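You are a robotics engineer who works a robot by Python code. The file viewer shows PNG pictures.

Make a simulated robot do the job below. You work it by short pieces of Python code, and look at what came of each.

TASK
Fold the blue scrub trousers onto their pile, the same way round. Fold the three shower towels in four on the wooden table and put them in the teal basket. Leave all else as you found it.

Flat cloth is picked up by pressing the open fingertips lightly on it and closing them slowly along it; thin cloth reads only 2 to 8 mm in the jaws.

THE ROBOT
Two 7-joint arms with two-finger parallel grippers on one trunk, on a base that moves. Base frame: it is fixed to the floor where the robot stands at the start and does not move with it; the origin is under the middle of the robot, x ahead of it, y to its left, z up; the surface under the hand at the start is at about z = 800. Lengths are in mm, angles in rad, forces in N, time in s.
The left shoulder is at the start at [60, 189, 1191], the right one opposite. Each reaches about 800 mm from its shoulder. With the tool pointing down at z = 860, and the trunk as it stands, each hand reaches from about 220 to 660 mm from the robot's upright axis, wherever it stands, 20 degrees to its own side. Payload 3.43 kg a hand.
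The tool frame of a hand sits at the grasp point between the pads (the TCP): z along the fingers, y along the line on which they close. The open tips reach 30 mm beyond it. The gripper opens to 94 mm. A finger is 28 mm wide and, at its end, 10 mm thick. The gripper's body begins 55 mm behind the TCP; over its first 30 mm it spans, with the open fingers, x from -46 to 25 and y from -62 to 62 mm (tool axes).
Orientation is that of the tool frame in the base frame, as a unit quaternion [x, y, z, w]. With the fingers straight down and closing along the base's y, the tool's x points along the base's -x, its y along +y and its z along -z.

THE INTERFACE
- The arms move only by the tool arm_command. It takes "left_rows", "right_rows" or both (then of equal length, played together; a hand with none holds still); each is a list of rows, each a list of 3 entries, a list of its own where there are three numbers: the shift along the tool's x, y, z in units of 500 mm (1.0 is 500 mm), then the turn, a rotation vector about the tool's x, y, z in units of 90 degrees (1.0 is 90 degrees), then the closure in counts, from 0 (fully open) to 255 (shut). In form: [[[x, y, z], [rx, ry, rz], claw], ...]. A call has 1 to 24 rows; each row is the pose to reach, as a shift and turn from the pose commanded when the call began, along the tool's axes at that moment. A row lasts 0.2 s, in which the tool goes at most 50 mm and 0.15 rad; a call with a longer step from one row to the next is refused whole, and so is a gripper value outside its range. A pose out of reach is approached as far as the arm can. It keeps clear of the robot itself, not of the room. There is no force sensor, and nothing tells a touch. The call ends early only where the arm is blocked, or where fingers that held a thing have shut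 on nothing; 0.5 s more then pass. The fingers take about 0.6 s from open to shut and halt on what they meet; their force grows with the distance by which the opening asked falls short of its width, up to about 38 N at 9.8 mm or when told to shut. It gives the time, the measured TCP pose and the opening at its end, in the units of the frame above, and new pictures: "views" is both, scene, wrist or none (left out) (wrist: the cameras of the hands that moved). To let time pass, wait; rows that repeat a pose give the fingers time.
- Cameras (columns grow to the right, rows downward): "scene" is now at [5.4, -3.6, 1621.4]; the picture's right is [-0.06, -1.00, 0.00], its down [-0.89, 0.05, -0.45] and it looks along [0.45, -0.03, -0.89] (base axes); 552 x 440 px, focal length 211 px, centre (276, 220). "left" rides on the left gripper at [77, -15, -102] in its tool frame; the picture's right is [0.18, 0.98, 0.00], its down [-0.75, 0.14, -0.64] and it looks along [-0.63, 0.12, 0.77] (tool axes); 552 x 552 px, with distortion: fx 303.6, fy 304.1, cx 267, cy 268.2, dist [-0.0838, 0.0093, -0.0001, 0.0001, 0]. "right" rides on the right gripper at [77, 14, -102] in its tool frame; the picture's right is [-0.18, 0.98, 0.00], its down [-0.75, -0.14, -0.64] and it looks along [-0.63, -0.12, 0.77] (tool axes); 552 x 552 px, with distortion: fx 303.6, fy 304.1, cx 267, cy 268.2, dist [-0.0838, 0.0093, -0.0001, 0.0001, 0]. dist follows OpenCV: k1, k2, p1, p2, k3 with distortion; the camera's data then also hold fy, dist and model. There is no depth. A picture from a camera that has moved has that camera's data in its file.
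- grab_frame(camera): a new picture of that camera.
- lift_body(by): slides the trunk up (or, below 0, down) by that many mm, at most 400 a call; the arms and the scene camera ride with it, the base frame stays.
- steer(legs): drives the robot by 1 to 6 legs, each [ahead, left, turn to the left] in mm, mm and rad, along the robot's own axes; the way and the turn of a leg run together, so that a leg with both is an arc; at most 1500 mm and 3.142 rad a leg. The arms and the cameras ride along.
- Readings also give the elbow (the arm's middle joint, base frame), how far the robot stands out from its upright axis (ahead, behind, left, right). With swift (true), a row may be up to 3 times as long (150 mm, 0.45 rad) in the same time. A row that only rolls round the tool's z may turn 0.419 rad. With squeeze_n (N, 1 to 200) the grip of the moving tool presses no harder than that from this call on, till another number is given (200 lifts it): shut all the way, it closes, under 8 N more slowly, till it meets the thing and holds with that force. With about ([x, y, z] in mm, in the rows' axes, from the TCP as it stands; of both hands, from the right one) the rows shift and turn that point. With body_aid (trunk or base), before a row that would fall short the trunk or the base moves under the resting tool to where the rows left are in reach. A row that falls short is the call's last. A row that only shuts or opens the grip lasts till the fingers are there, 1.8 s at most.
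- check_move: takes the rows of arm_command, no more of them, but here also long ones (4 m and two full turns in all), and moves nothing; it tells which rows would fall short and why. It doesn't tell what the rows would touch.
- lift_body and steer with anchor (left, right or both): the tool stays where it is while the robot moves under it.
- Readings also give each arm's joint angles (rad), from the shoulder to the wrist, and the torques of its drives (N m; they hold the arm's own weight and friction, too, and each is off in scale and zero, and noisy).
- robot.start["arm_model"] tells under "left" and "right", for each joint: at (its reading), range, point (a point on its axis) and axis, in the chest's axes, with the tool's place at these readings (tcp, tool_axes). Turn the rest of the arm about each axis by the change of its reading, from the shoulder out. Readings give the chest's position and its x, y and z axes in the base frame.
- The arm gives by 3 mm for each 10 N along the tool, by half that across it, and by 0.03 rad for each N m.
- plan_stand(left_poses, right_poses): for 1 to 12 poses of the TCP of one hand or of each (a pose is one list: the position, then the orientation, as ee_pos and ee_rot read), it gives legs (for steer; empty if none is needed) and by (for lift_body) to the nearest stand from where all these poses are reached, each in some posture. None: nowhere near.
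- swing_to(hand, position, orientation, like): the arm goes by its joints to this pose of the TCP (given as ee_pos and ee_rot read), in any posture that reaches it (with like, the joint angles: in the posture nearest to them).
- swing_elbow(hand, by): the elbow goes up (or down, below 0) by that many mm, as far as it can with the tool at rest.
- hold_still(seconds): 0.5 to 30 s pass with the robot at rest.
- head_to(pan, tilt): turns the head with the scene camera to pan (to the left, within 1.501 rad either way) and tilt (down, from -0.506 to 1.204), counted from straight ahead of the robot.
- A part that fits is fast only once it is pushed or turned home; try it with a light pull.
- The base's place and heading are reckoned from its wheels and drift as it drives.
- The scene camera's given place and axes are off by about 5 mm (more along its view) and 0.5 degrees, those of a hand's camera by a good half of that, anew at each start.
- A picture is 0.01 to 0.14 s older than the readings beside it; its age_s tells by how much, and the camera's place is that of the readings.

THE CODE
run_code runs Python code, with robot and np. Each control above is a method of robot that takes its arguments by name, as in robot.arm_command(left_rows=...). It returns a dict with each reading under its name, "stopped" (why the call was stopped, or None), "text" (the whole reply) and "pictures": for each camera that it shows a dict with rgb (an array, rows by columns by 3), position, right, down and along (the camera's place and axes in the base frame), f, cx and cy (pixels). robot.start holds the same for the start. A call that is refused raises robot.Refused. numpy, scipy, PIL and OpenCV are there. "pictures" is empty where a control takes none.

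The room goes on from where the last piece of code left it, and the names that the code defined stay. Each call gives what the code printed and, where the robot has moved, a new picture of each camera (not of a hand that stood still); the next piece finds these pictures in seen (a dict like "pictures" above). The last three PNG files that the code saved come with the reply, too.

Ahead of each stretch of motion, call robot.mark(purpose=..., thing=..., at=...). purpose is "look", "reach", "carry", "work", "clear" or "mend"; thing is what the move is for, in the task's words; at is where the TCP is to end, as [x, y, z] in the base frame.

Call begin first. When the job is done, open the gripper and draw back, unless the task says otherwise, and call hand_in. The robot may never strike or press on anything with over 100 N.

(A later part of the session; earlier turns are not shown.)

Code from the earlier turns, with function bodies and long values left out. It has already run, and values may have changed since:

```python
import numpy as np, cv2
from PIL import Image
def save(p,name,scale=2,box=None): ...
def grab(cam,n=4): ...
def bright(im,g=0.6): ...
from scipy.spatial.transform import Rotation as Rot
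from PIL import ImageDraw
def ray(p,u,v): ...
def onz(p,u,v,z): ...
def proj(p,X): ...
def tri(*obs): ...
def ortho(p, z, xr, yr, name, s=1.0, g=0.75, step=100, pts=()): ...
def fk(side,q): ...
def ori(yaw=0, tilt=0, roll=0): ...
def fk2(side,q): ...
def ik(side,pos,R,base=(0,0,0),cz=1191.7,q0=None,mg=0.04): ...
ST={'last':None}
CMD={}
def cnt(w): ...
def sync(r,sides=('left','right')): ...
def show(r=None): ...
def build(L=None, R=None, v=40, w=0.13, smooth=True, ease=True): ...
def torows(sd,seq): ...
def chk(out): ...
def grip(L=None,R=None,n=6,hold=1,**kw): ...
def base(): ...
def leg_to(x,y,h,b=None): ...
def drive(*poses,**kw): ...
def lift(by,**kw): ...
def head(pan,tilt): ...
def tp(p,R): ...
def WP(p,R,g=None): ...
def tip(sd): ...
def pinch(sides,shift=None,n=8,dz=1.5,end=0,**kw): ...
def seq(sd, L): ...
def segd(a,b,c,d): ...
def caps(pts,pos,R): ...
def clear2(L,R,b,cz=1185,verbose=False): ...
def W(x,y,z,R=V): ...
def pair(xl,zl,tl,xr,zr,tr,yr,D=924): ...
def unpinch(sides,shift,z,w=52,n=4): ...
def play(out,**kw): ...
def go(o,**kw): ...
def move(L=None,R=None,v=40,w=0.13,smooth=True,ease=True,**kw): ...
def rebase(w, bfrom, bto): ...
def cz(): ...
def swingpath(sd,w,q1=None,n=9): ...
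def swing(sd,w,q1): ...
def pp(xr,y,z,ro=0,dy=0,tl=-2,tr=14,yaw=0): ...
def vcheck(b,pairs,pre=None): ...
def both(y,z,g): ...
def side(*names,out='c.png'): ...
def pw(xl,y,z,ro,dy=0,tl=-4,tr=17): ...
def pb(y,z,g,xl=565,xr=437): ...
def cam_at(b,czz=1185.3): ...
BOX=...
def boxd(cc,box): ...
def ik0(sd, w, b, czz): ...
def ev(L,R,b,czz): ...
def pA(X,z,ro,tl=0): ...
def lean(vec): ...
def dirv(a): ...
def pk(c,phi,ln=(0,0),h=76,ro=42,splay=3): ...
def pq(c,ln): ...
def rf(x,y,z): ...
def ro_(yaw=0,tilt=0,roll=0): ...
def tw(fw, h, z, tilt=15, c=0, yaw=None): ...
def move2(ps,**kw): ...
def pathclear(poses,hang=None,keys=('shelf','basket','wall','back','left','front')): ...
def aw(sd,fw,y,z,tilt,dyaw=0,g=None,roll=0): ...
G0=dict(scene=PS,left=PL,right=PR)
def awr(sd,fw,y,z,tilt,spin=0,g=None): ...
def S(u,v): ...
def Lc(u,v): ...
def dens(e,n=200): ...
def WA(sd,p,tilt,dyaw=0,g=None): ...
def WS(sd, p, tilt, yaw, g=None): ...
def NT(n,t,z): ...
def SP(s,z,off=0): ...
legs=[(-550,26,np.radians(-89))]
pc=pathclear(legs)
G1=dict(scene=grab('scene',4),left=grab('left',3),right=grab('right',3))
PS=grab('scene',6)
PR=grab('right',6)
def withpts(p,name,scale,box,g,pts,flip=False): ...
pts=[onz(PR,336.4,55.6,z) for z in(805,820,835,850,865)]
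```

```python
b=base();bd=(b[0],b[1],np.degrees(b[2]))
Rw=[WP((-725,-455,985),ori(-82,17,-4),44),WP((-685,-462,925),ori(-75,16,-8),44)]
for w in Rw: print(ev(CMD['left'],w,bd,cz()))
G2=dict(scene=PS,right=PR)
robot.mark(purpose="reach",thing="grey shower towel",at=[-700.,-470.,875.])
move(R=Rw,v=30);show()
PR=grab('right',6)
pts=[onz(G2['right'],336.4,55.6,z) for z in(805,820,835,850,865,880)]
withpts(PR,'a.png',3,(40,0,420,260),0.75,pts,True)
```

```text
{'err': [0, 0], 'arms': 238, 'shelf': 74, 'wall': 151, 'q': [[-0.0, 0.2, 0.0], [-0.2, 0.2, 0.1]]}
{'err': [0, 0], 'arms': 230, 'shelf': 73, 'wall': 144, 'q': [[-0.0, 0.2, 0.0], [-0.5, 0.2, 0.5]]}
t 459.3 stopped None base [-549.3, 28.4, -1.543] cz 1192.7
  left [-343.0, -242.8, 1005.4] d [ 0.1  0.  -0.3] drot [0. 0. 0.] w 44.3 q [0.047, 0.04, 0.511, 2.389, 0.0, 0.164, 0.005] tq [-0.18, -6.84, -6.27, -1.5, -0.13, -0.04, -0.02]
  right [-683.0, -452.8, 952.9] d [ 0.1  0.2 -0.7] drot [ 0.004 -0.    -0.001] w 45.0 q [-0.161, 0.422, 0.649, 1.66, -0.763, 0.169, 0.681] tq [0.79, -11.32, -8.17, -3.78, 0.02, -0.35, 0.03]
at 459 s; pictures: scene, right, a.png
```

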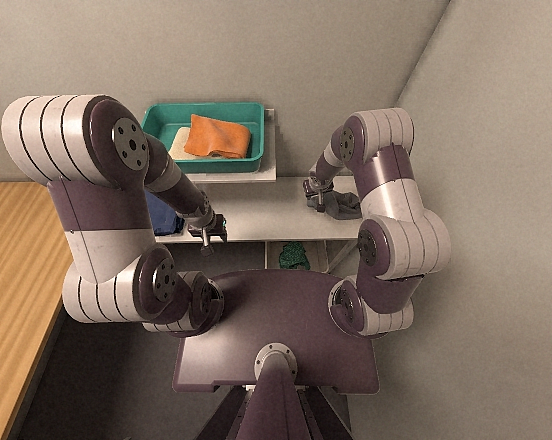

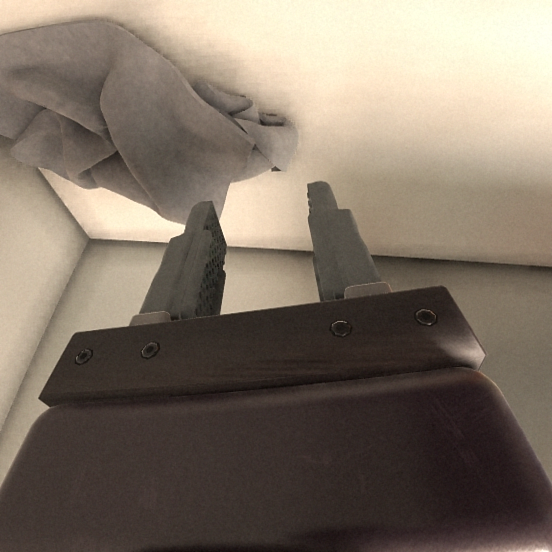

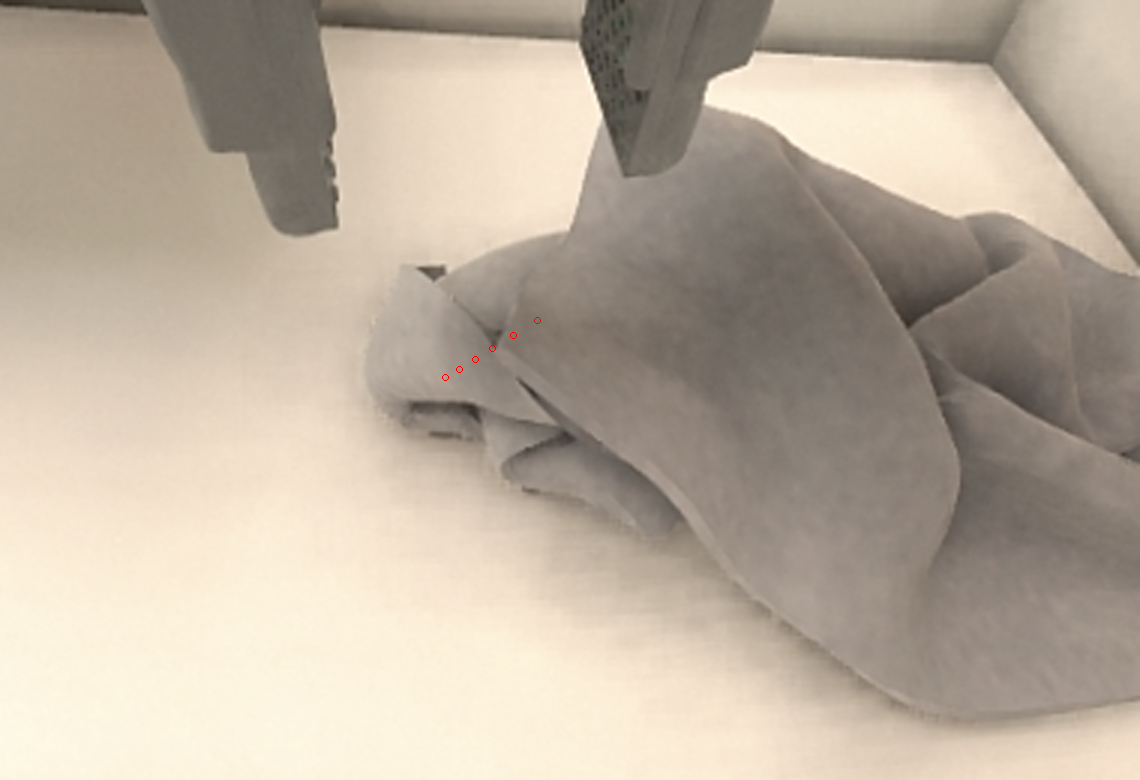

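```python
def A_(u,v): return (G2['right'],551-(172+(u+0.5)/4-0.5),551-(382+(v+0.5)/4-0.5))
def B_(u,v): return (PR,40+(1139-u+0.5)/3-0.5,(779-v+0.5)/3-0.5)
print('corner',tri(A_(172,455),B_(498,346)))
print('lower apex',tri(A_(104,357),B_(403,265)))
print('lower apex2',tri(A_(163,326),B_(445,266)))
print('small loop',tri(A_(222,545),B_(503,470)))
print('ridge end',tri(A_(440,135),B_(780,138)))
print('ridge knee',tri(A_(633,460),B_(958,460)))
eA=np.array([(172,455),(215,492),(290,525),(350,553),(430,605),(510,648),(600,672),(680,668)],float)
eB=np.array([(498,346),(530,388),(575,425),(645,468),(690,520),(735,585),(810,640),(900,700),(960,716),(1100,705)],float)
DB=dens(eB,300)
for e in eA: print('front',e,min((tri(A_(*e),B_(*q)) for q in DB),key=lambda x:x[1][0]))
eA=np.array([(185,410),(215,355),(250,290),(250,210),(260,145)],float)
eB=np.array([(498,346),(512,310),(525,275),(565,240),(580,195),(602,125)],float);DB=dens(eB,300)
for e in eA: print('side',e,min((tri(A_(*e),B_(*q)) for q in DB),key=lambda x:x[1][0]))
eA=np.array([(110,368),(140,405),(170,443)],float)
eB=np.array([(403,265),(440,283),(470,312),(497,345)],float);DB=dens(eB,200)
for e in eA: print('lower edge',e,min((tri(A_(*e),B_(*q)) for q in DB),key=lambda x:x[1][0]))
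print(PR['position'],G2['right']['position'])
```

```text
corner (array([-699.1, -468.8,  853.7]), [0.1, 0.1])
lower apex (array([-675.7, -510.3,  826.4]), [0.1, 0.1])
lower apex2 (array([-687.7, -527.1,  806.8]), [0.1, 0.1])
small loop (array([-704.2, -461.9,  815.6]), [0.7, 0.7])
ridge end (array([-774.3, -532. ,  864.7]), [0.1, 0.1])
ridge knee (array([-803.2, -452.7,  842.5]), [2.1, 2.1])
front [172. 455.] (array([-699.1, -468.8,  853.7]), [0.1, 0.1])
front [215. 492.] (array([-707.8, -461. ,  849. ]), [0.1, 0.1])
front [290. 525.] (array([-723.9, -452.3,  845.2]), [0.0, 0.0])
front [350. 553.] (array([-736.2, -446.1,  839.6]), [0.1, 0.1])
front [430. 605.] (array([-752. , -437.4,  823.4]), [0.0, 0.0])
front [510. 648.] (array([-768.2, -426.2,  820.1]), [0.0, 0.0])
front [600. 672.] (array([-787.8, -420.2,  809.1]), [0.0, 0.0])
front [680. 668.] (array([-807.9, -420.3,  795.6]), [0.0, 0.0])
side [185. 410.] (array([-702.3, -478.4,  854.2]), [0.0, 0.0])
side [215. 355.] (array([-706.9, -500.6,  834.7]), [0.0, 0.0])
side [250. 290.] (array([-718.1, -511.3,  843.7]), [0.0, 0.0])
side [250. 210.] (array([-722.1, -519.5,  866.8]), [0.0, 0.0])
side [260. 145.] (array([-726.4, -543.6,  856.2]), [2.5, 2.5])
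lower edge [110. 368.] (array([-679.2, -503.1,  833.5]), [0.0, 0.0])
lower edge [140. 405.] (array([-689.9, -485.5,  846.4]), [0.0, 0.0])
lower edge [170. 443.] (array([-697.8, -473.5,  849.8]), [0.0, 0.0])
[-681.7 -347.9 1027.5] [-756.3 -329.4 1155.7]
at 459 s; pictures: none, as the robot has not moved
```

```python
PR=grab('right',12)
withpts(PR,'t1.png',7,(190,70,310,190),0.7,[],True);withpts(G2['right'],'t2.png',10,(285,15,369,99),0.8,[],True);side('t1.png','t2.png',out='a.png')
```

```text
at 459 s; pictures: a.png
```

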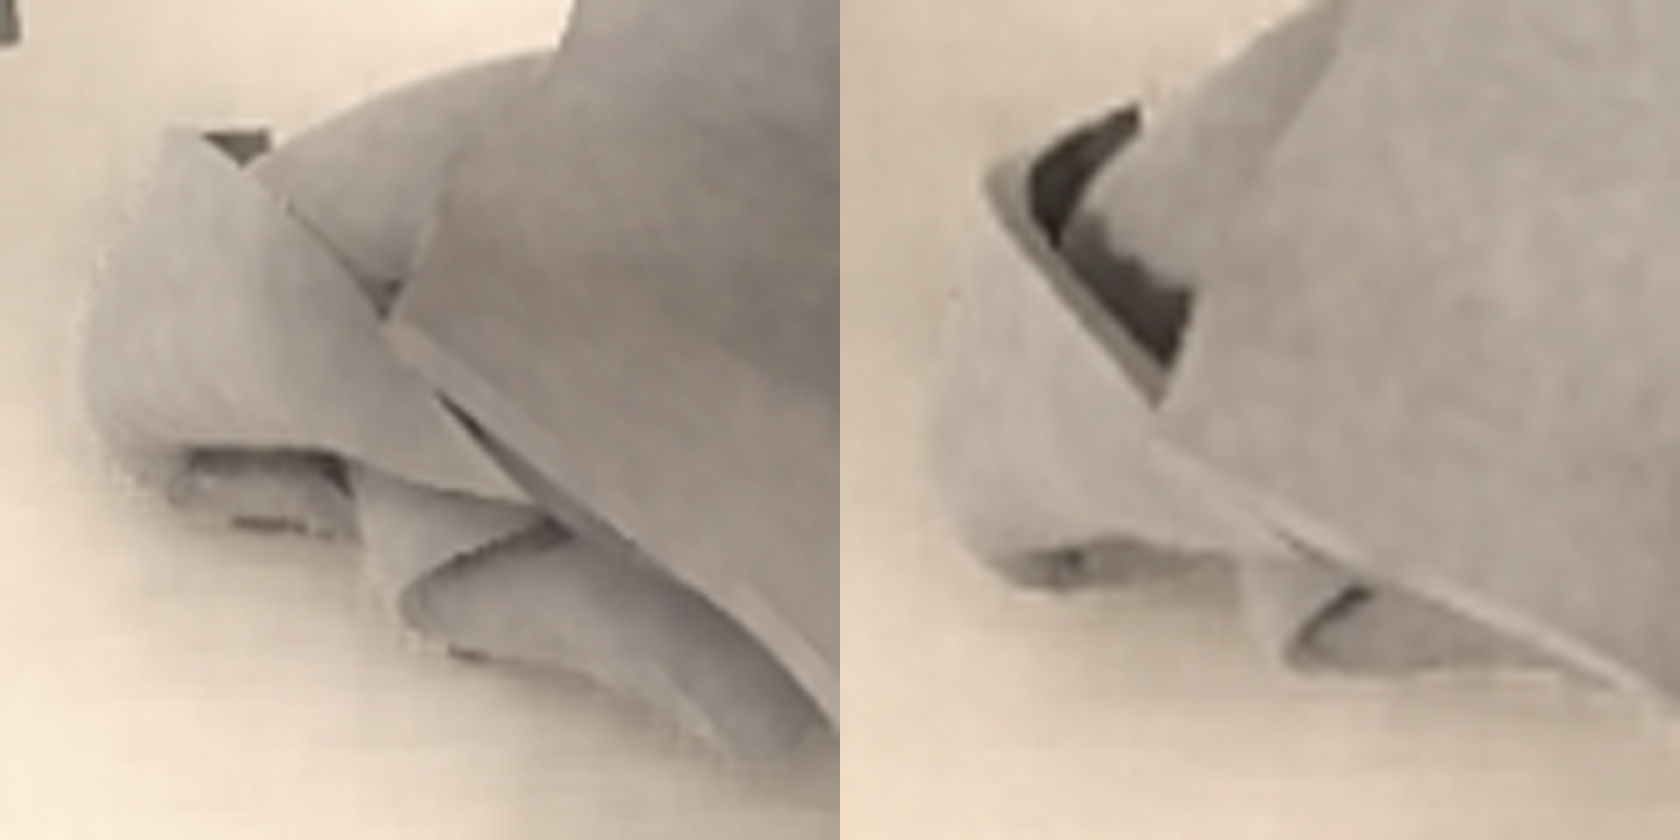

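```python
def frame(zd,xd):
    z=np.array(zd,float);z/=np.linalg.norm(z);x=np.array(xd,float);x-=z*(x@z);x/=np.linalg.norm(x);return Rot.from_matrix(np.stack([x,np.cross(z,x),z],1))
E=np.array([-729.5,-449.5,842.5]);e_=np.array([-0.83,0.43,-0.33])
ln=np.radians(58);hd=np.radians(-104);zd=np.array([np.sin(ln)*np.cos(hd),np.sin(ln)*np.sin(hd),-np.cos(ln)])
RG=frame(zd,-e_);print(RG.as_matrix().round(2))
wg=WP(E+11*zd,RG,26);wp_=WP(E-35*zd,RG,26)
b=base()
for w in(wp_,wg):
    q,e,pts=ik('right',w[0],w[1],b,cz(),q0=[0,0.5,0.8,1.6,0,-0.8,1.4]);C=caps(pts,w[0],w[1]);print(q.round(2),round(e,1),{k:round(boxd(C,BOX[k])) for k in('shelf','basket','back','wall')},'bench',[round(boxd([c],([-915,-630,760],[245,-312,801]))) for c in C])
q1,e,pts=ik('right',wp_[0],wp_[1],b,cz(),q0=[0,0.5,0.8,1.6,0,-0.8,1.4]);swingpath('right',wp_,q1)
print(ST['last']['right_joint angles'])
```

```text
[[ 0.84 -0.5  -0.21]
 [-0.43 -0.38 -0.82]
 [ 0.34  0.78 -0.53]]
[-0.29  0.61  1.17  1.63  0.5  -1.24  2.13] 0.0 {'shelf': 84, 'basket': 116, 'back': 105, 'wall': 191} bench [331, 408, 387, 309, 158, 87, 53, 109, 50]
[-0.2   0.75  1.08  1.5   0.43 -1.18  2.07] 0.0 {'shelf': 80, 'basket': 117, 'back': 105, 'wall': 153} bench [331, 408, 363, 286, 122, 63, 29, 85, 26]
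    [-683. -461.  925.]    [-650. -451.  900.]    [-626. -446.  882.]    [-614. -445.  869.]    [-614. -446.  859.]    [-628. -447.  852.]    [-652. -444.  850.]    [-685. -435.  852.]    [-722. -421.  861.]
[-0.161, 0.422, 0.649, 1.66, -0.763, 0.169, 0.681]
at 459 s; pictures: none, as the robot has not moved
```

```python
def swingclear(sd,q1,keys=('shelf','basket','back','wall'),n=11):
    q0=np.array(ST['last'][sd+'_joint angles']);b=base();Rb=Rot.from_euler('z',b[2]);o=np.array([b[0],b[1],cz()]);res={k:1e9 for k in keys}
    for t in np.linspace(0,1,n):
        p,Rr,pts=fk2(sd,q0+(q1-q0)*t);C=caps(Rb.apply(pts)+o,Rb.apply(p)+o,Rb*Rot.from_matrix(Rr))
        for k in keys: res[k]=min(res[k],round(boxd(C,BOX[k])))
    return res
BOX['bench']=([-915,-630,760],[245,-312,801])
wp_=WP(E-62*zd+[0,0,4],RG,26)
q1,e,pts=ik('right',wp_[0],wp_[1],b,cz(),q0=[-0.2,0.5,0.9,1.7,0.4,-1.2,2.1]);swingpath('right',wp_,q1);sc=swingclear('right',q1,('shelf','basket','back','wall','bench'));print(q1.round(2),e,sc)
assert min(sc.values())>30
robot.mark(purpose="reach",thing="grey shower towel",at=[float(a) for a in wg[0]])
swing('right',wp_,q1);show()
PR=grab('right',6)
withpts(PR,'a.png',3,(100,40,420,300),0.75,[E,E+11*zd,(-699,-469,854)],False)
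```

```text
[-683. -461.  925.]    [-646. -446.  900.]    [-619. -437.  883.]    [-606. -432.  871.]    [-606. -430.  863.]    [-620. -427.  858.]    [-645. -422.  858.]    [-679. -413.  865.]    [-717. -398.  879.]
[-0.35  0.6   1.09  1.8   0.54 -1.31  2.19] 0.0030521989233025524 {'shelf': 60, 'basket': 102, 'back': 105, 'wall': 145, 'bench': 49}
t 462.1 stopped None base [-549.3, 28.4, -1.543] cz 1191.8
  left [-342.9, -242.7, 1005.3] d [ 0.2  0.1 -0.4] drot [0. 0. 0.] w 44.3 q [0.047, 0.056, 0.485, 2.405, 0.0, 0.159, 0.003] tq [-0.03, -6.87, -6.51, -1.75, -0.12, -0.07, -0.07]
  right [-711.3, -373.6, 895.3] d [0. 0. 0.] drot [0. 0. 0.] w 45.0 q [-0.354, 0.581, 1.117, 1.794, 0.536, -1.306, 2.185] tq [0.74, -8.4, -4.79, -0.7, 0.16, -1.02, 0.05]
at 462 s; pictures: scene, right, a.png
```

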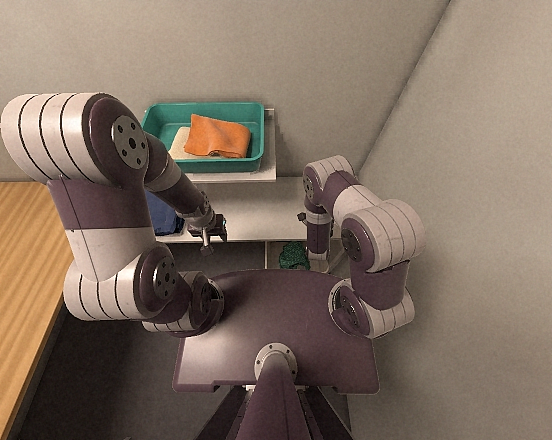

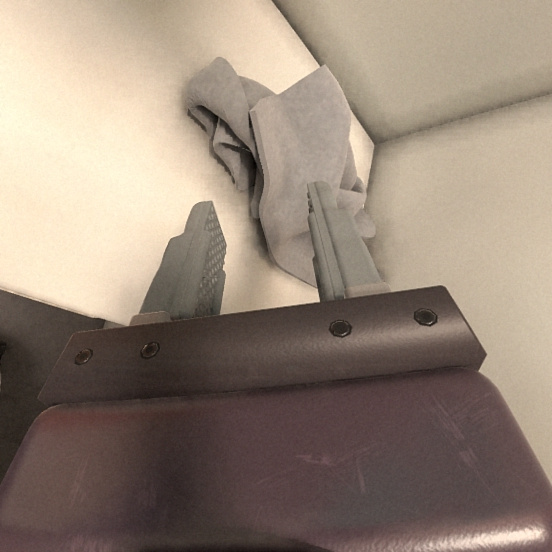

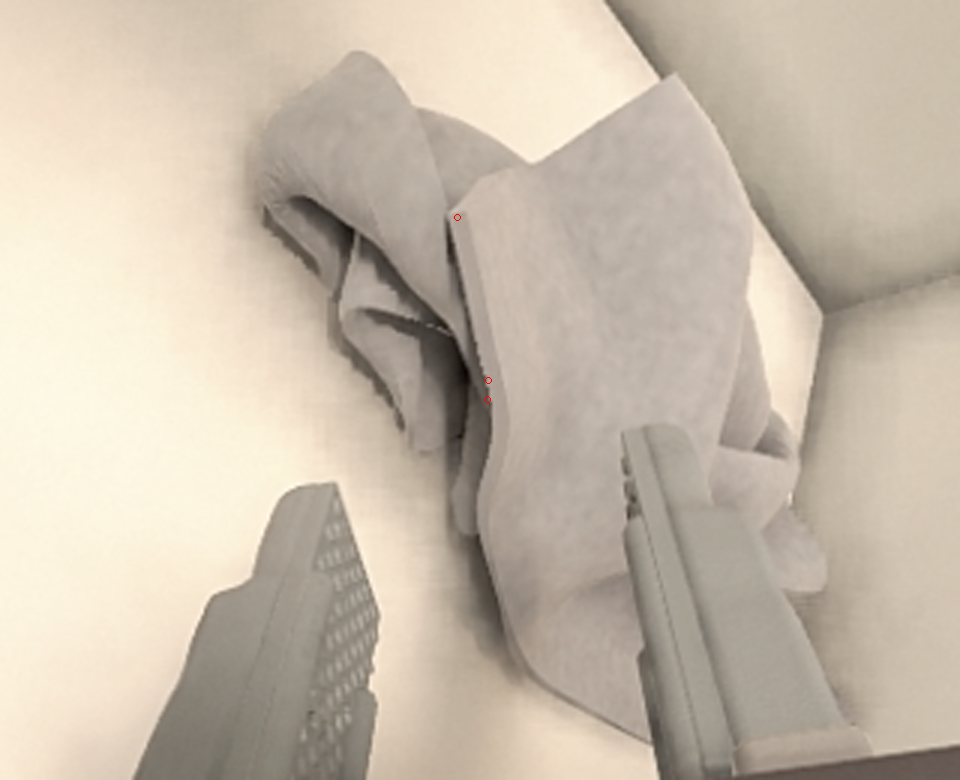

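```python
move(R=[WP(E-22*zd+[0,0,1],RG,24),WP(E+10*zd,RG,24)],v=18);show()
PR=grab('right',6)
withpts(PR,'a.png',4,(150,40,390,280),0.75,[E,(-699,-469,854)],False)
```

```text
t 463.5 stopped None base [-549.3, 28.4, -1.543] cz 1191.8
  left [-343.0, -243.0, 1005.3] d [ 0.1 -0.2 -0.4] drot [0. 0. 0.] w 44.3 q [0.047, 0.056, 0.485, 2.405, 0.0, 0.159, 0.003] tq [-0.04, -6.43, -6.28, -1.65, -0.2, -0.05, 0.02]
  right [-724.7, -433.8, 852.4] d [ 0.7 -0.8 -0.7] drot [-0.001  0.003 -0.007] w 24.1 q [-0.211, 0.78, 1.033, 1.541, 0.442, -1.204, 2.084] tq [0.74, -11.08, -4.84, -0.98, 0.01, -1.08, 0.11]
at 463 s; pictures: scene, right, a.png
```

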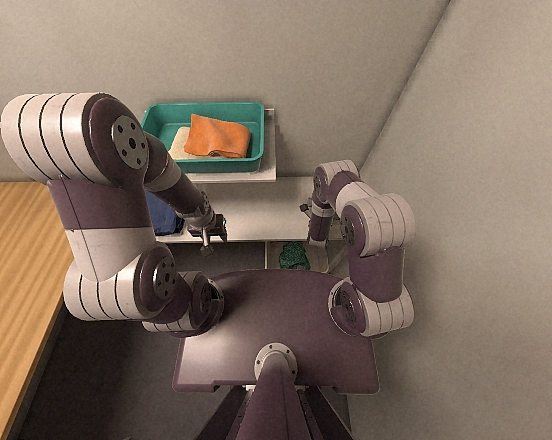

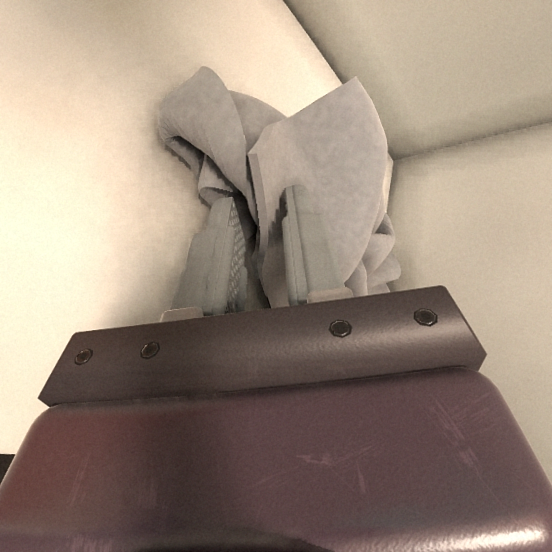

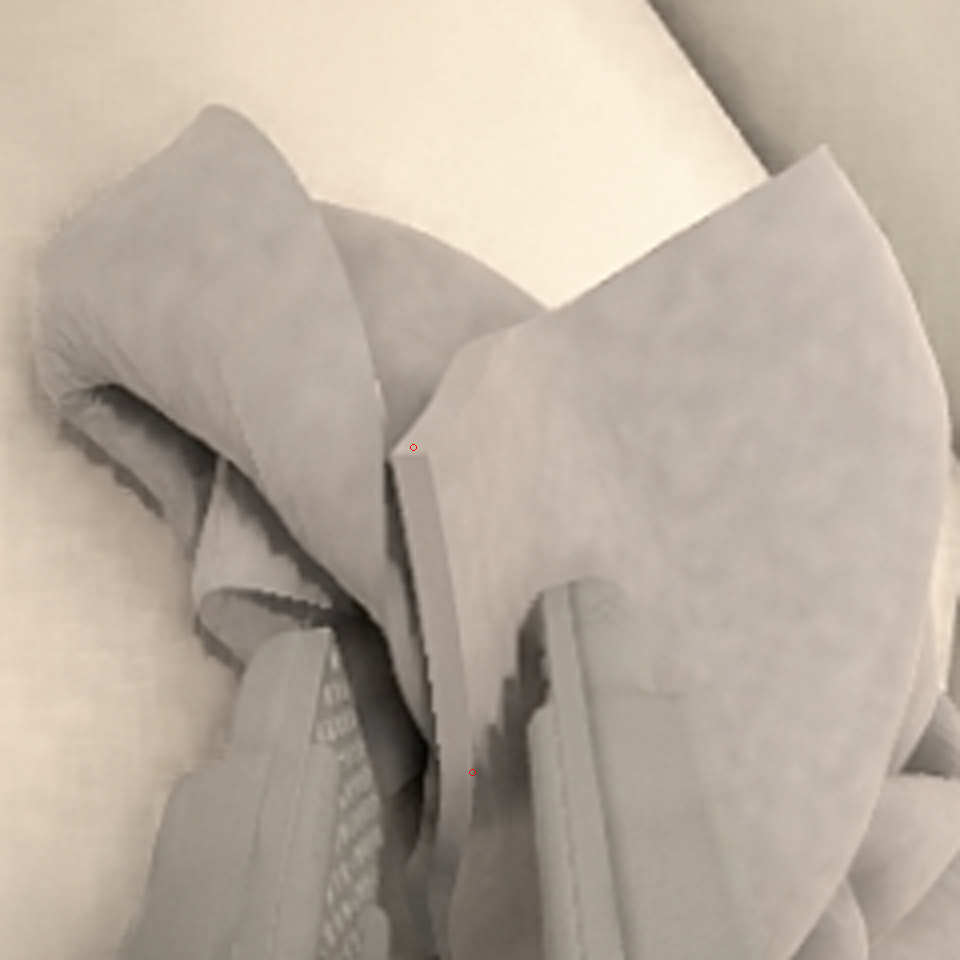

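```python
grip(R=0,n=3,hold=1);show()
robot.mark(purpose="carry",thing="grey shower towel",at=[-715.,-380.,930.])
move(R=[WP(E+[4,15,22],RG,0),WP(E+[10,40,62],RG,0)],v=24);show()
PR=grab('right',4);save(bright(PR['rgb'],0.75),'a.png',3,(90,20,420,300))
```

```text
t 469.6 stopped None base [-549.3, 28.4, -1.543] cz 1191.8
  left [-343.0, -242.8, 1005.3] d [ 0.1  0.  -0.4] drot [0. 0. 0.] w 44.3 q [0.047, 0.056, 0.485, 2.405, 0.0, 0.159, 0.005] tq [0.26, -6.9, -6.38, -1.7, -0.1, -0.07, -0.02]
  right [-724.6, -433.3, 853.5] d [ 0.8 -0.3  0.4] drot [ 0.004 -0.005 -0.007] w 4.9 q [-0.208, 0.771, 1.033, 1.548, 0.433, -1.201, 2.091] tq [0.32, -10.42, -5.07, -1.4, 0.09, -1.06, 0.09]
t 471.1 stopped None base [-549.3, 28.4, -1.543] cz 1191.8
  left [-342.9, -242.8, 1005.3] d [ 0.2  0.  -0.4] drot [0. 0. 0.] w 44.3 q [0.047, 0.056, 0.485, 2.405, 0.0, 0.159, 0.005] tq [0.02, -7.2, -6.38, -1.29, -0.06, -0.08, -0.09]
  right [-712.7, -385.1, 920.4] d [ 0.6 -0.3  0. ] drot [ 0.004 -0.005 -0.007] w 4.9 q [-0.326, 0.476, 1.086, 1.857, 0.527, -1.243, 2.149] tq [0.8, -8.48, -4.9, -1.2, 0.1, -1.25, 0.08]
at 471 s; pictures: scene, right, a.png
```

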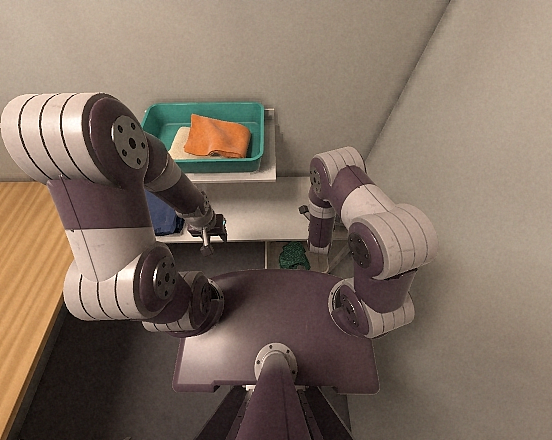

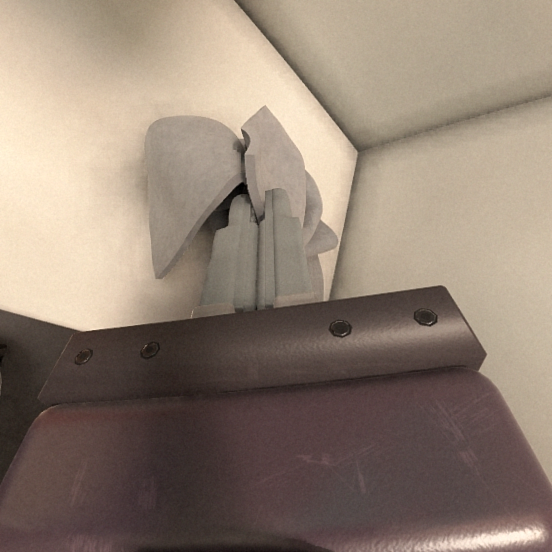

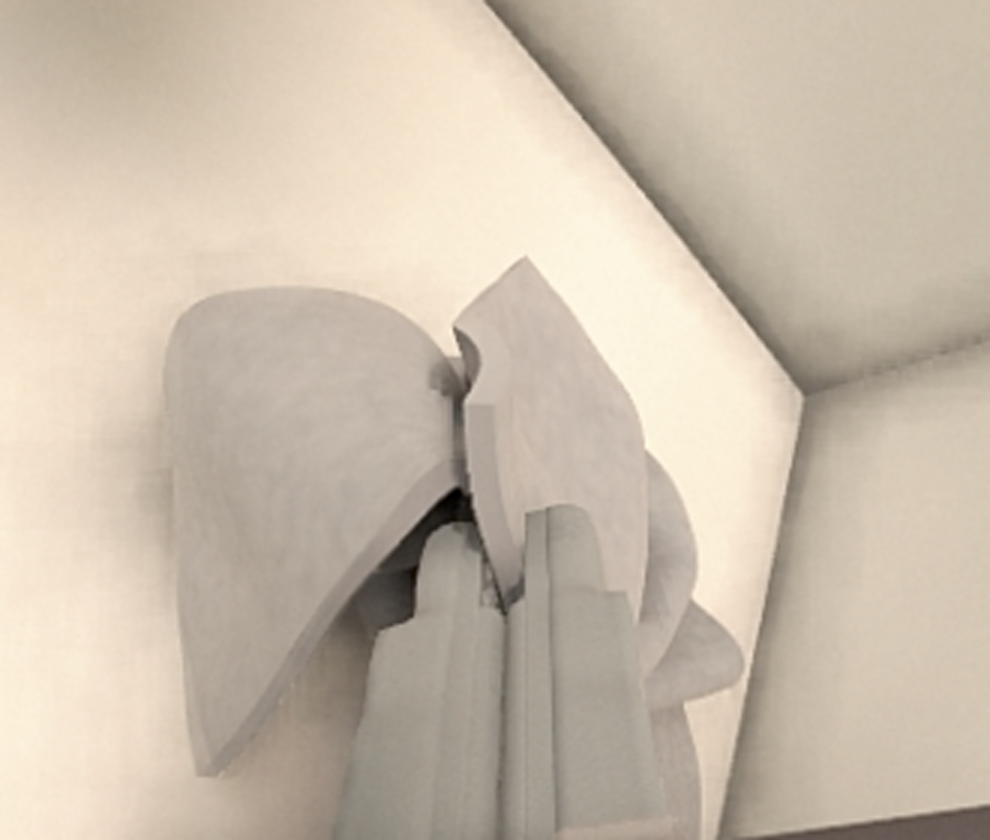

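```python
def curspin(sd):
    t=tip(sd);b=base();q=Rot.from_euler('z',-b[2]).apply(t-[b[0],b[1],0]);best=None
    for tl in range(0,90,2):
        for sp in range(-180,180,2):
            m=(awr(sd,*q,tl,sp)[1]*CMD[sd][1].inv()).magnitude()
            if best is None or m<best[0]: best=(round(m,3),tl,sp)
    return q.round(0),best
print(curspin('right'))
Rw=[awr('right',410,-178,985,52,-115),awr('right',385,-170,1060,45,-108),awr('right',368,-160,1130,38,-100),awr('right',355,-145,1210,35,-95),awr('right',350,-130,1285,38,-90)]
b=base();bd=(b[0],b[1],np.degrees(b[2]))
for w in Rw: print(ev(CMD['left'],w,bd,cz()))
o=build(R=Rw,v=36);print(chk(o))
```

```text
(array([ 433., -182.,  904.]), (0.246, 58, -122))
{'err': [0, 0], 'arms': 224, 'shelf': 74, 'wall': 224, 'q': [[-0.0, 0.2, 0.0], [-0.0, -1.0, 2.0]]}
{'err': [0, 0], 'arms': 226, 'shelf': 74, 'wall': 249, 'q': [[-0.0, 0.2, 0.0], [-0.0, -0.5, 1.9]]}
{'err': [0, 14], 'arms': 225, 'shelf': 74, 'wall': 265, 'q': [[-0.0, 0.2, 0.0], [-0.0, 0.0, 1.8]]}
{'err': [0, 8], 'arms': 213, 'shelf': 74, 'wall': 278, 'q': [[-0.0, 0.2, 0.0], [0.0, 0.5, 1.7]]}
{'err': [0, 3], 'arms': 193, 'shelf': 74, 'wall': 284, 'q': [[-0.0, 0.2, 0.0], [0.0, 0.7, 1.6]]}
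right hand would fall short: row 7, 8, 9, 10 (row 7: joint 2, 4 at its end (1 is at the shoulder); short by 13.0 mm and 0.035 rad; another posture of the arm reaches the last pose; with body_aid the robot looks for a place from which the rows are in reach)
at 471 s; pictures: scene
```

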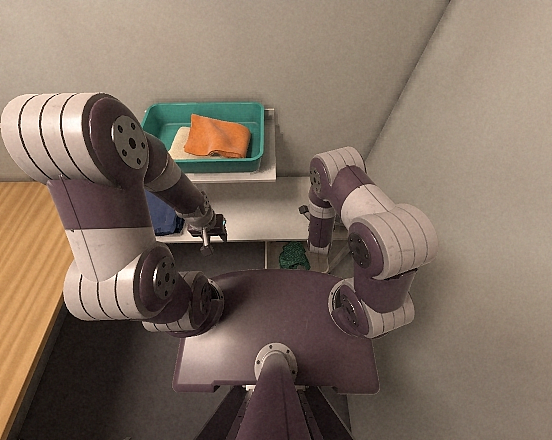

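```python
Rw=[awr('right',425,-180,985,50,-115),awr('right',415,-176,1060,41,-108),awr('right',408,-170,1130,33,-100),awr('right',402,-162,1210,31,-95),awr('right',398,-155,1290,39,-90)]
for w in Rw: print(ev(CMD['left'],w,bd,cz()))
robot.mark(purpose="carry",thing="grey shower towel",at=[float(a) for a in Rw[-1][0]])
move(R=Rw,v=36);show()
PS=grab('scene',1);PR=grab('right',1)
save(bright(PS['rgb'],0.7),'s.png',6,(285,110,415,260))
```

```text
{'err': [0, 0], 'arms': 229, 'shelf': 74, 'wall': 209, 'q': [[-0.0, 0.2, 0.0], [-0.0, -0.9, 2.0]]}
{'err': [0, 0], 'arms': 238, 'shelf': 74, 'wall': 218, 'q': [[-0.0, 0.2, 0.0], [-0.0, -0.4, 1.9]]}
{'err': [0, 0], 'arms': 238, 'shelf': 74, 'wall': 224, 'q': [[-0.0, 0.2, 0.0], [0.0, 0.2, 1.7]]}
{'err': [0, 0], 'arms': 236, 'shelf': 74, 'wall': 229, 'q': [[-0.0, 0.2, 0.0], [0.0, 0.5, 1.7]]}
{'err': [0, 0], 'arms': 219, 'shelf': 74, 'wall': 235, 'q': [[-0.0, 0.2, 0.0], [0.0, 0.7, 1.6]]}
t 474.3 stopped None base [-549.3, 28.4, -1.543] cz 1194.3
  left [-343.1, -242.5, 1005.5] d [ 0.   0.3 -0.2] drot [0. 0. 0.] w 44.3 q [0.047, 0.031, 0.536, 2.375, 0.0, 0.162, 0.005] tq [-0.04, -7.06, -6.33, -1.59, -0.09, -0.08, -0.03]
  right [-696.5, -354.2, 1313.1] d [-0.9  0.8 -0.2] drot [ 0.001 -0.005 -0.003] w 4.7 q [-0.096, -0.326, -0.07, 2.213, 0.01, 0.644, 1.564] tq [0.71, -2.28, -4.32, -7.04, 0.03, -1.06, -0.01]
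at 476 s; pictures: scene, right, s.png
```

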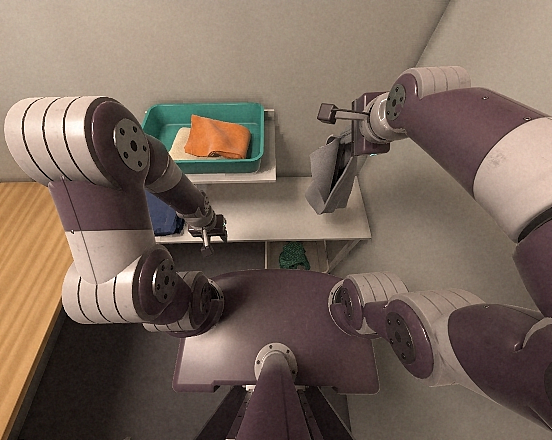

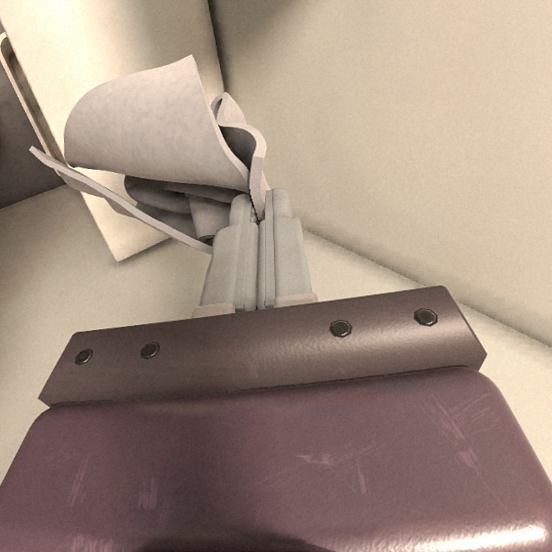

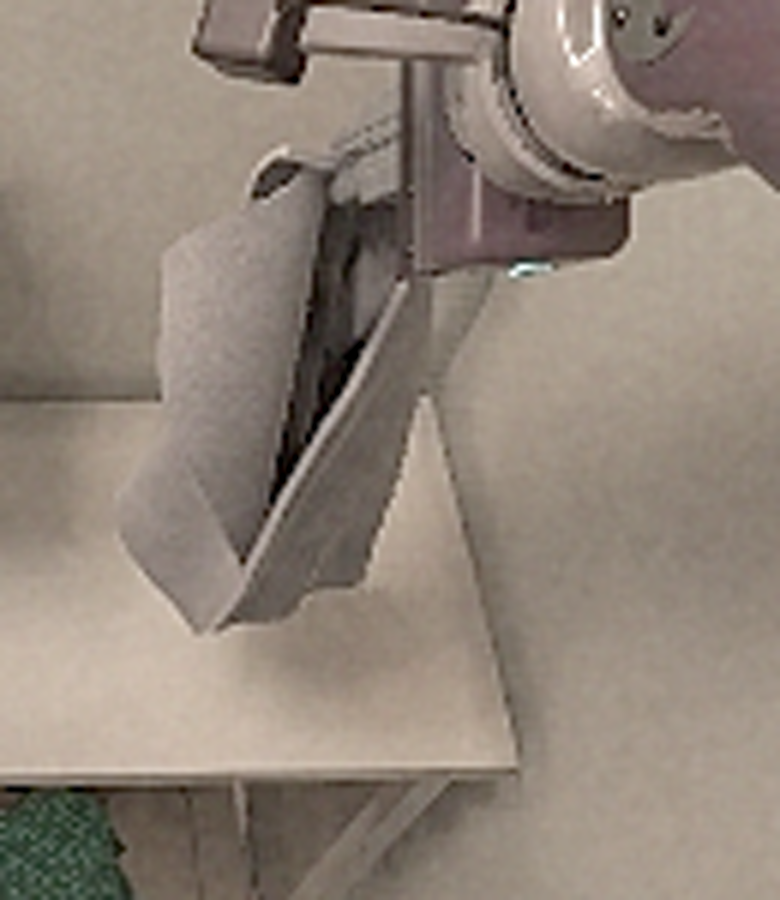

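```python
for legs in ([(-500,185,-80),(-230,200,-45),(14,50,0)],[(-480,200,-70),(14,50,0)],[(-500,200,-60),(-200,150,-15),(14,50,0)],[(-520,190,-75),(-200,170,-25),(14,50,0)]):
    print(legs,pathclear([(a,c,np.radians(h)) for a,c,h in legs],hang={'right':(260,100)}))
print(pathclear([tuple(base())],hang={'right':(260,100)}))
```

```text
[(-500, 185, -80), (-230, 200, -45), (14, 50, 0)] {'shelf': -4, 'basket': 11, 'wall': 146, 'back': 95, 'left': 233, 'front': 402}
[(-480, 200, -70), (14, 50, 0)] {'shelf': -58, 'basket': -49, 'wall': 146, 'back': 95, 'left': 276, 'front': 402}
[(-500, 200, -60), (-200, 150, -15), (14, 50, 0)] {'shelf': -62, 'basket': -33, 'wall': 146, 'back': 95, 'left': 208, 'front': 402}
[(-520, 190, -75), (-200, 170, -25), (14, 50, 0)] {'shelf': -14, 'basket': -1, 'wall': 146, 'back': 95, 'left': 209, 'front': 402}
{'shelf': 38, 'basket': 78, 'wall': 146, 'back': 95, 'left': 481, 'front': 1185}
at 476 s; pictures: none, as the robot has not moved
```

```python
best=None
for legs in ([(-530,215,-86),(-260,225,-45),(14,50,0)],[(-530,220,-85),(-300,235,-50),(14,50,0)],[(-535,215,-88),(-330,235,-60),(-120,170,-20),(14,50,0)],[(-530,225,-80),(-250,215,-30),(14,50,0)]):
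    L_=[(a,c,np.radians(h)) for a,c,h in legs];pc=pathclear(L_,hang={'right':(260,90)});print(legs,pc)
    if best is None or min(pc.values())>best[0]: best=(min(pc.values()),L_)
print(best)
```

```text
[(-530, 215, -86), (-260, 225, -45), (14, 50, 0)] {'shelf': 35, 'basket': 45, 'wall': 156, 'back': 95, 'left': 208, 'front': 412}
[(-530, 220, -85), (-300, 235, -50), (14, 50, 0)] {'shelf': 40, 'basket': 59, 'wall': 156, 'back': 95, 'left': 214, 'front': 412}
[(-535, 215, -88), (-330, 235, -60), (-120, 170, -20), (14, 50, 0)] {'shelf': 46, 'basket': 64, 'wall': 156, 'back': 95, 'left': 198, 'front': 412}
[(-530, 225, -80), (-250, 215, -30), (14, 50, 0)] {'shelf': 27, 'basket': 45, 'wall': 156, 'back': 95, 'left': 176, 'front': 412}
(46, [(-535, 215, np.float64(-1.53588974175501)), (-330, 235, np.float64(-1.0471975511965976)), (-120, 170, np.float64(-0.3490658503988659)), (14, 50, np.float64(0.0))])
at 476 s; pictures: none, as the robot has not moved
```

```python
robot.mark(purpose="carry",thing="grey shower towel",at=[395.,-105.,1313.])
r=drive((-530,220,np.radians(-85)),(-300,238,np.radians(-50)),(14,50,0.0));show()
PS=grab('scene',1);PR=grab('right',1);PL=grab('left',1)
save(bright(PS['rgb'],0.8),'s.png',6,(285,110,415,260))
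```

```text
t 482.1 stopped None base [7.9, 50.7, -0.024] cz 1194.6
  left [286.0, 243.1, 1005.8] d [0. 0. 0.] drot [0. 0. 0.] w 44.3 q [0.049, 0.031, 0.536, 2.375, 0.0, 0.162, 0.003] tq [-0.22, -7.21, -6.34, -1.34, -0.21, -0.15, -0.01]
  right [379.3, -115.5, 1313.7] d [0. 0. 0.] drot [0. 0. 0.] w 4.7 q [-0.103, -0.326, -0.07, 2.213, -0.005, 0.644, 1.581] tq [0.47, -1.79, -4.28, -7.08, -0.01, -0.98, -0.03]
at 484 s; pictures: scene, right, left, s.png
```

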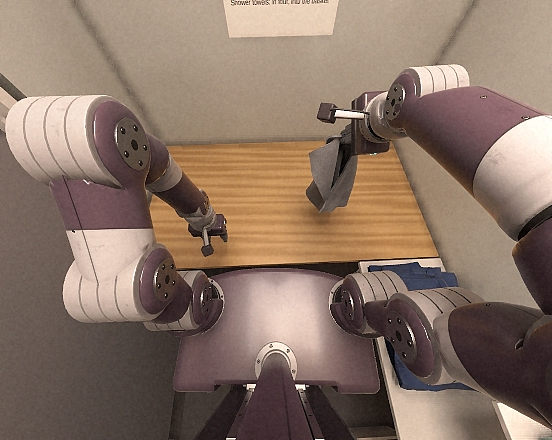

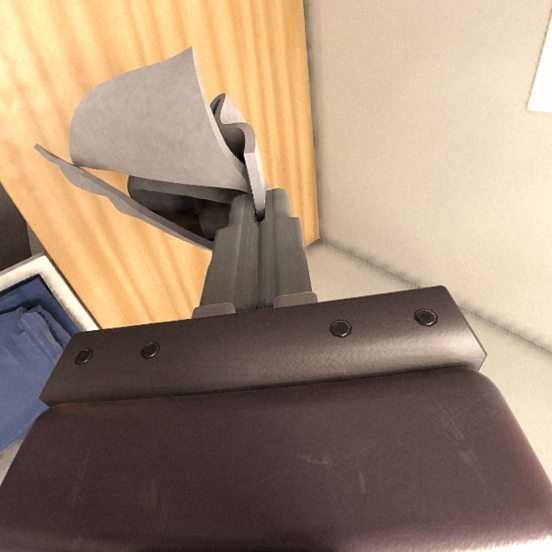

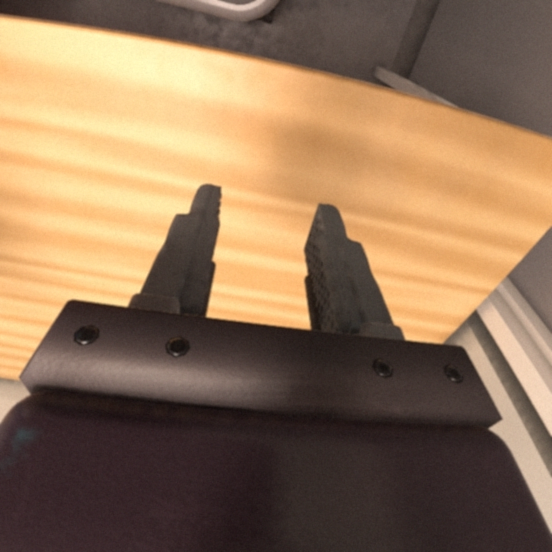

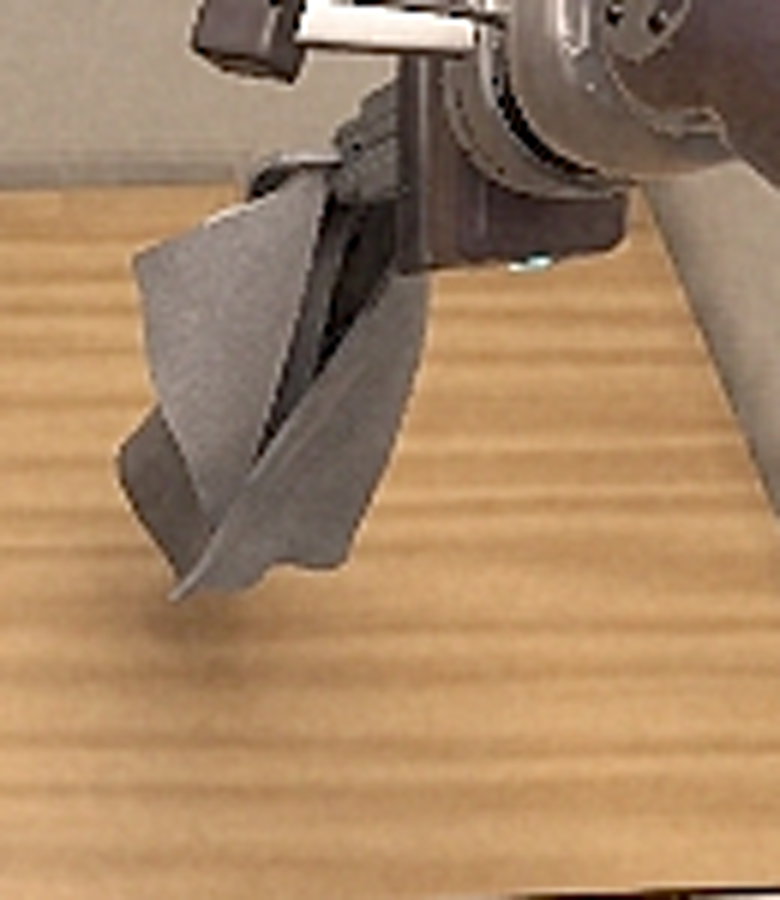

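```python
PS=grab('scene',3);PR=grab('right',3)
save(bright(PS['rgb'],0.8),'t1.png',8,(295,125,375,225));save(bright(PR['rgb'],0.9),'t2.png',3.2,(20,20,290,270));side('t1.png','t2.png',out='a.png')
print(tip('right'))
```

```text
[ 398.18656611 -114.18105991 1290.42860086]
at 487 s; pictures: a.png
```

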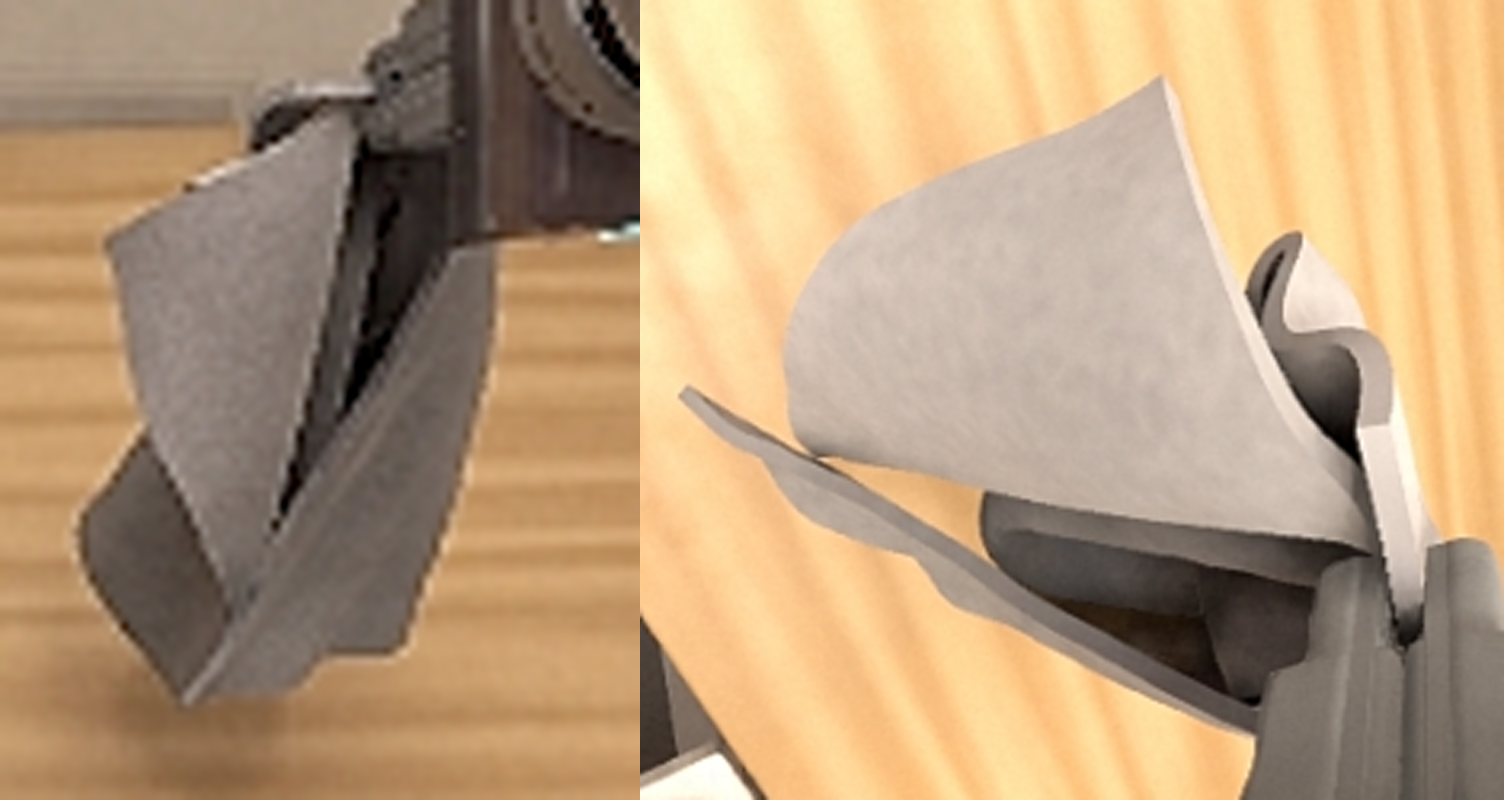

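```python
def S(u,v): return (PS,295+(u+0.5)/8-0.5,125+(v+0.5)/8-0.5)
def Rc(u,v): return (PR,20+(u-640+0.5)/3.2-0.5,20+(v+0.5)/3.2-0.5)
print('Cb',tri(S(188,702),Rc(684,393)));print('Cd',tri(S(107,243),Rc(1165,78)));print('Cc',tri(S(290,93),Rc(1375,428)))
print('bottom pts',[ (onz(*S(u,v),z)).round(0) for u,v,z in((305,688,1010),(402,653,980),(80,535,960))])
```

```text
Cb (array([ 321.5,  -81.5, 1061.1]), [3.9, 3.9])
Cd (array([ 411. ,  -38.2, 1213.9]), [5.2, 5.2])
Cc (array([ 406.9,  -86.8, 1273. ]), [1.0, 1.0])
bottom pts [array([ 354., -148., 1010.]), array([ 387., -203.,  980.]), array([468., -70., 960.])]
at 487 s; pictures: none, as the robot has not moved
```

```python
b=base();bd=(b[0],b[1],np.degrees(b[2]))
Rw=[awr('right',380,-112,1225,28,-110),awr('right',372,-92,1165,20,-121),awr('right',402,-76,1105,17,-123),awr('right',480,-38,1008,15,-125),awr('right',560,0,912,17,-126),awr('right',612,24,852,22,-126)]
for w in Rw: print(ev(CMD['left'],w,bd,cz()))
robot.mark(purpose="work",thing="grey shower towel (spread on the table)",at=[float(a) for a in Rw[-1][0]])
move(R=Rw,v=30,w=0.11);show()
PS=grab('scene',4);PR=grab('right',2);PL=grab('left',2)
ortho(PS,805,(250,720),(-230,300),'o.png',s=2,g=0.8,step=50)
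```

```text
{'err': [0, 0], 'arms': 194, 'shelf': 210, 'wall': 399, 'q': [[0.0, 0.2, -0.0], [0.0, 0.7, 1.9]]}
{'err': [0, 0], 'arms': 184, 'shelf': 210, 'wall': 399, 'q': [[0.0, 0.2, -0.0], [0.0, 0.6, 2.1]]}
{'err': [0, 0], 'arms': 180, 'shelf': 210, 'wall': 407, 'q': [[0.0, 0.2, -0.0], [0.0, 0.5, 2.1]]}
{'err': [0, 0], 'arms': 182, 'shelf': 210, 'wall': 408, 'q': [[0.0, 0.2, -0.0], [0.0, 0.4, 2.2]]}
{'err': [0, 0], 'arms': 183, 'shelf': 210, 'wall': 408, 'q': [[0.0, 0.2, -0.0], [0.0, 0.3, 2.2]]}
{'err': [0, 0], 'arms': 176, 'shelf': 210, 'wall': 408, 'q': [[0.0, 0.2, -0.0], [0.0, 0.3, 2.2]]}
t 491.6 stopped None base [8.0, 50.7, -0.024] cz 1197.1
  left [287.6, 243.4, 1005.4] d [ 1.6  0.3 -0.4] drot [-0.     0.002 -0.   ] w 44.3 q [0.049, 0.038, 0.541, 2.372, 0.0, 0.152, 0.003] tq [0.1, -6.77, -6.44, -1.87, -0.06, -0.05, -0.05]
  right [610.5, 56.4, 878.8] d [ 0.8  0.2 -1. ] drot [-0.003  0.001  0.002] w 4.7 q [-0.37, 1.19, 0.143, 1.134, -0.002, 0.291, 2.196] tq [-0.12, -17.18, -9.17, -5.16, -0.04, -0.74, 0.15]
at 492 s; pictures: scene, right, o.png
```

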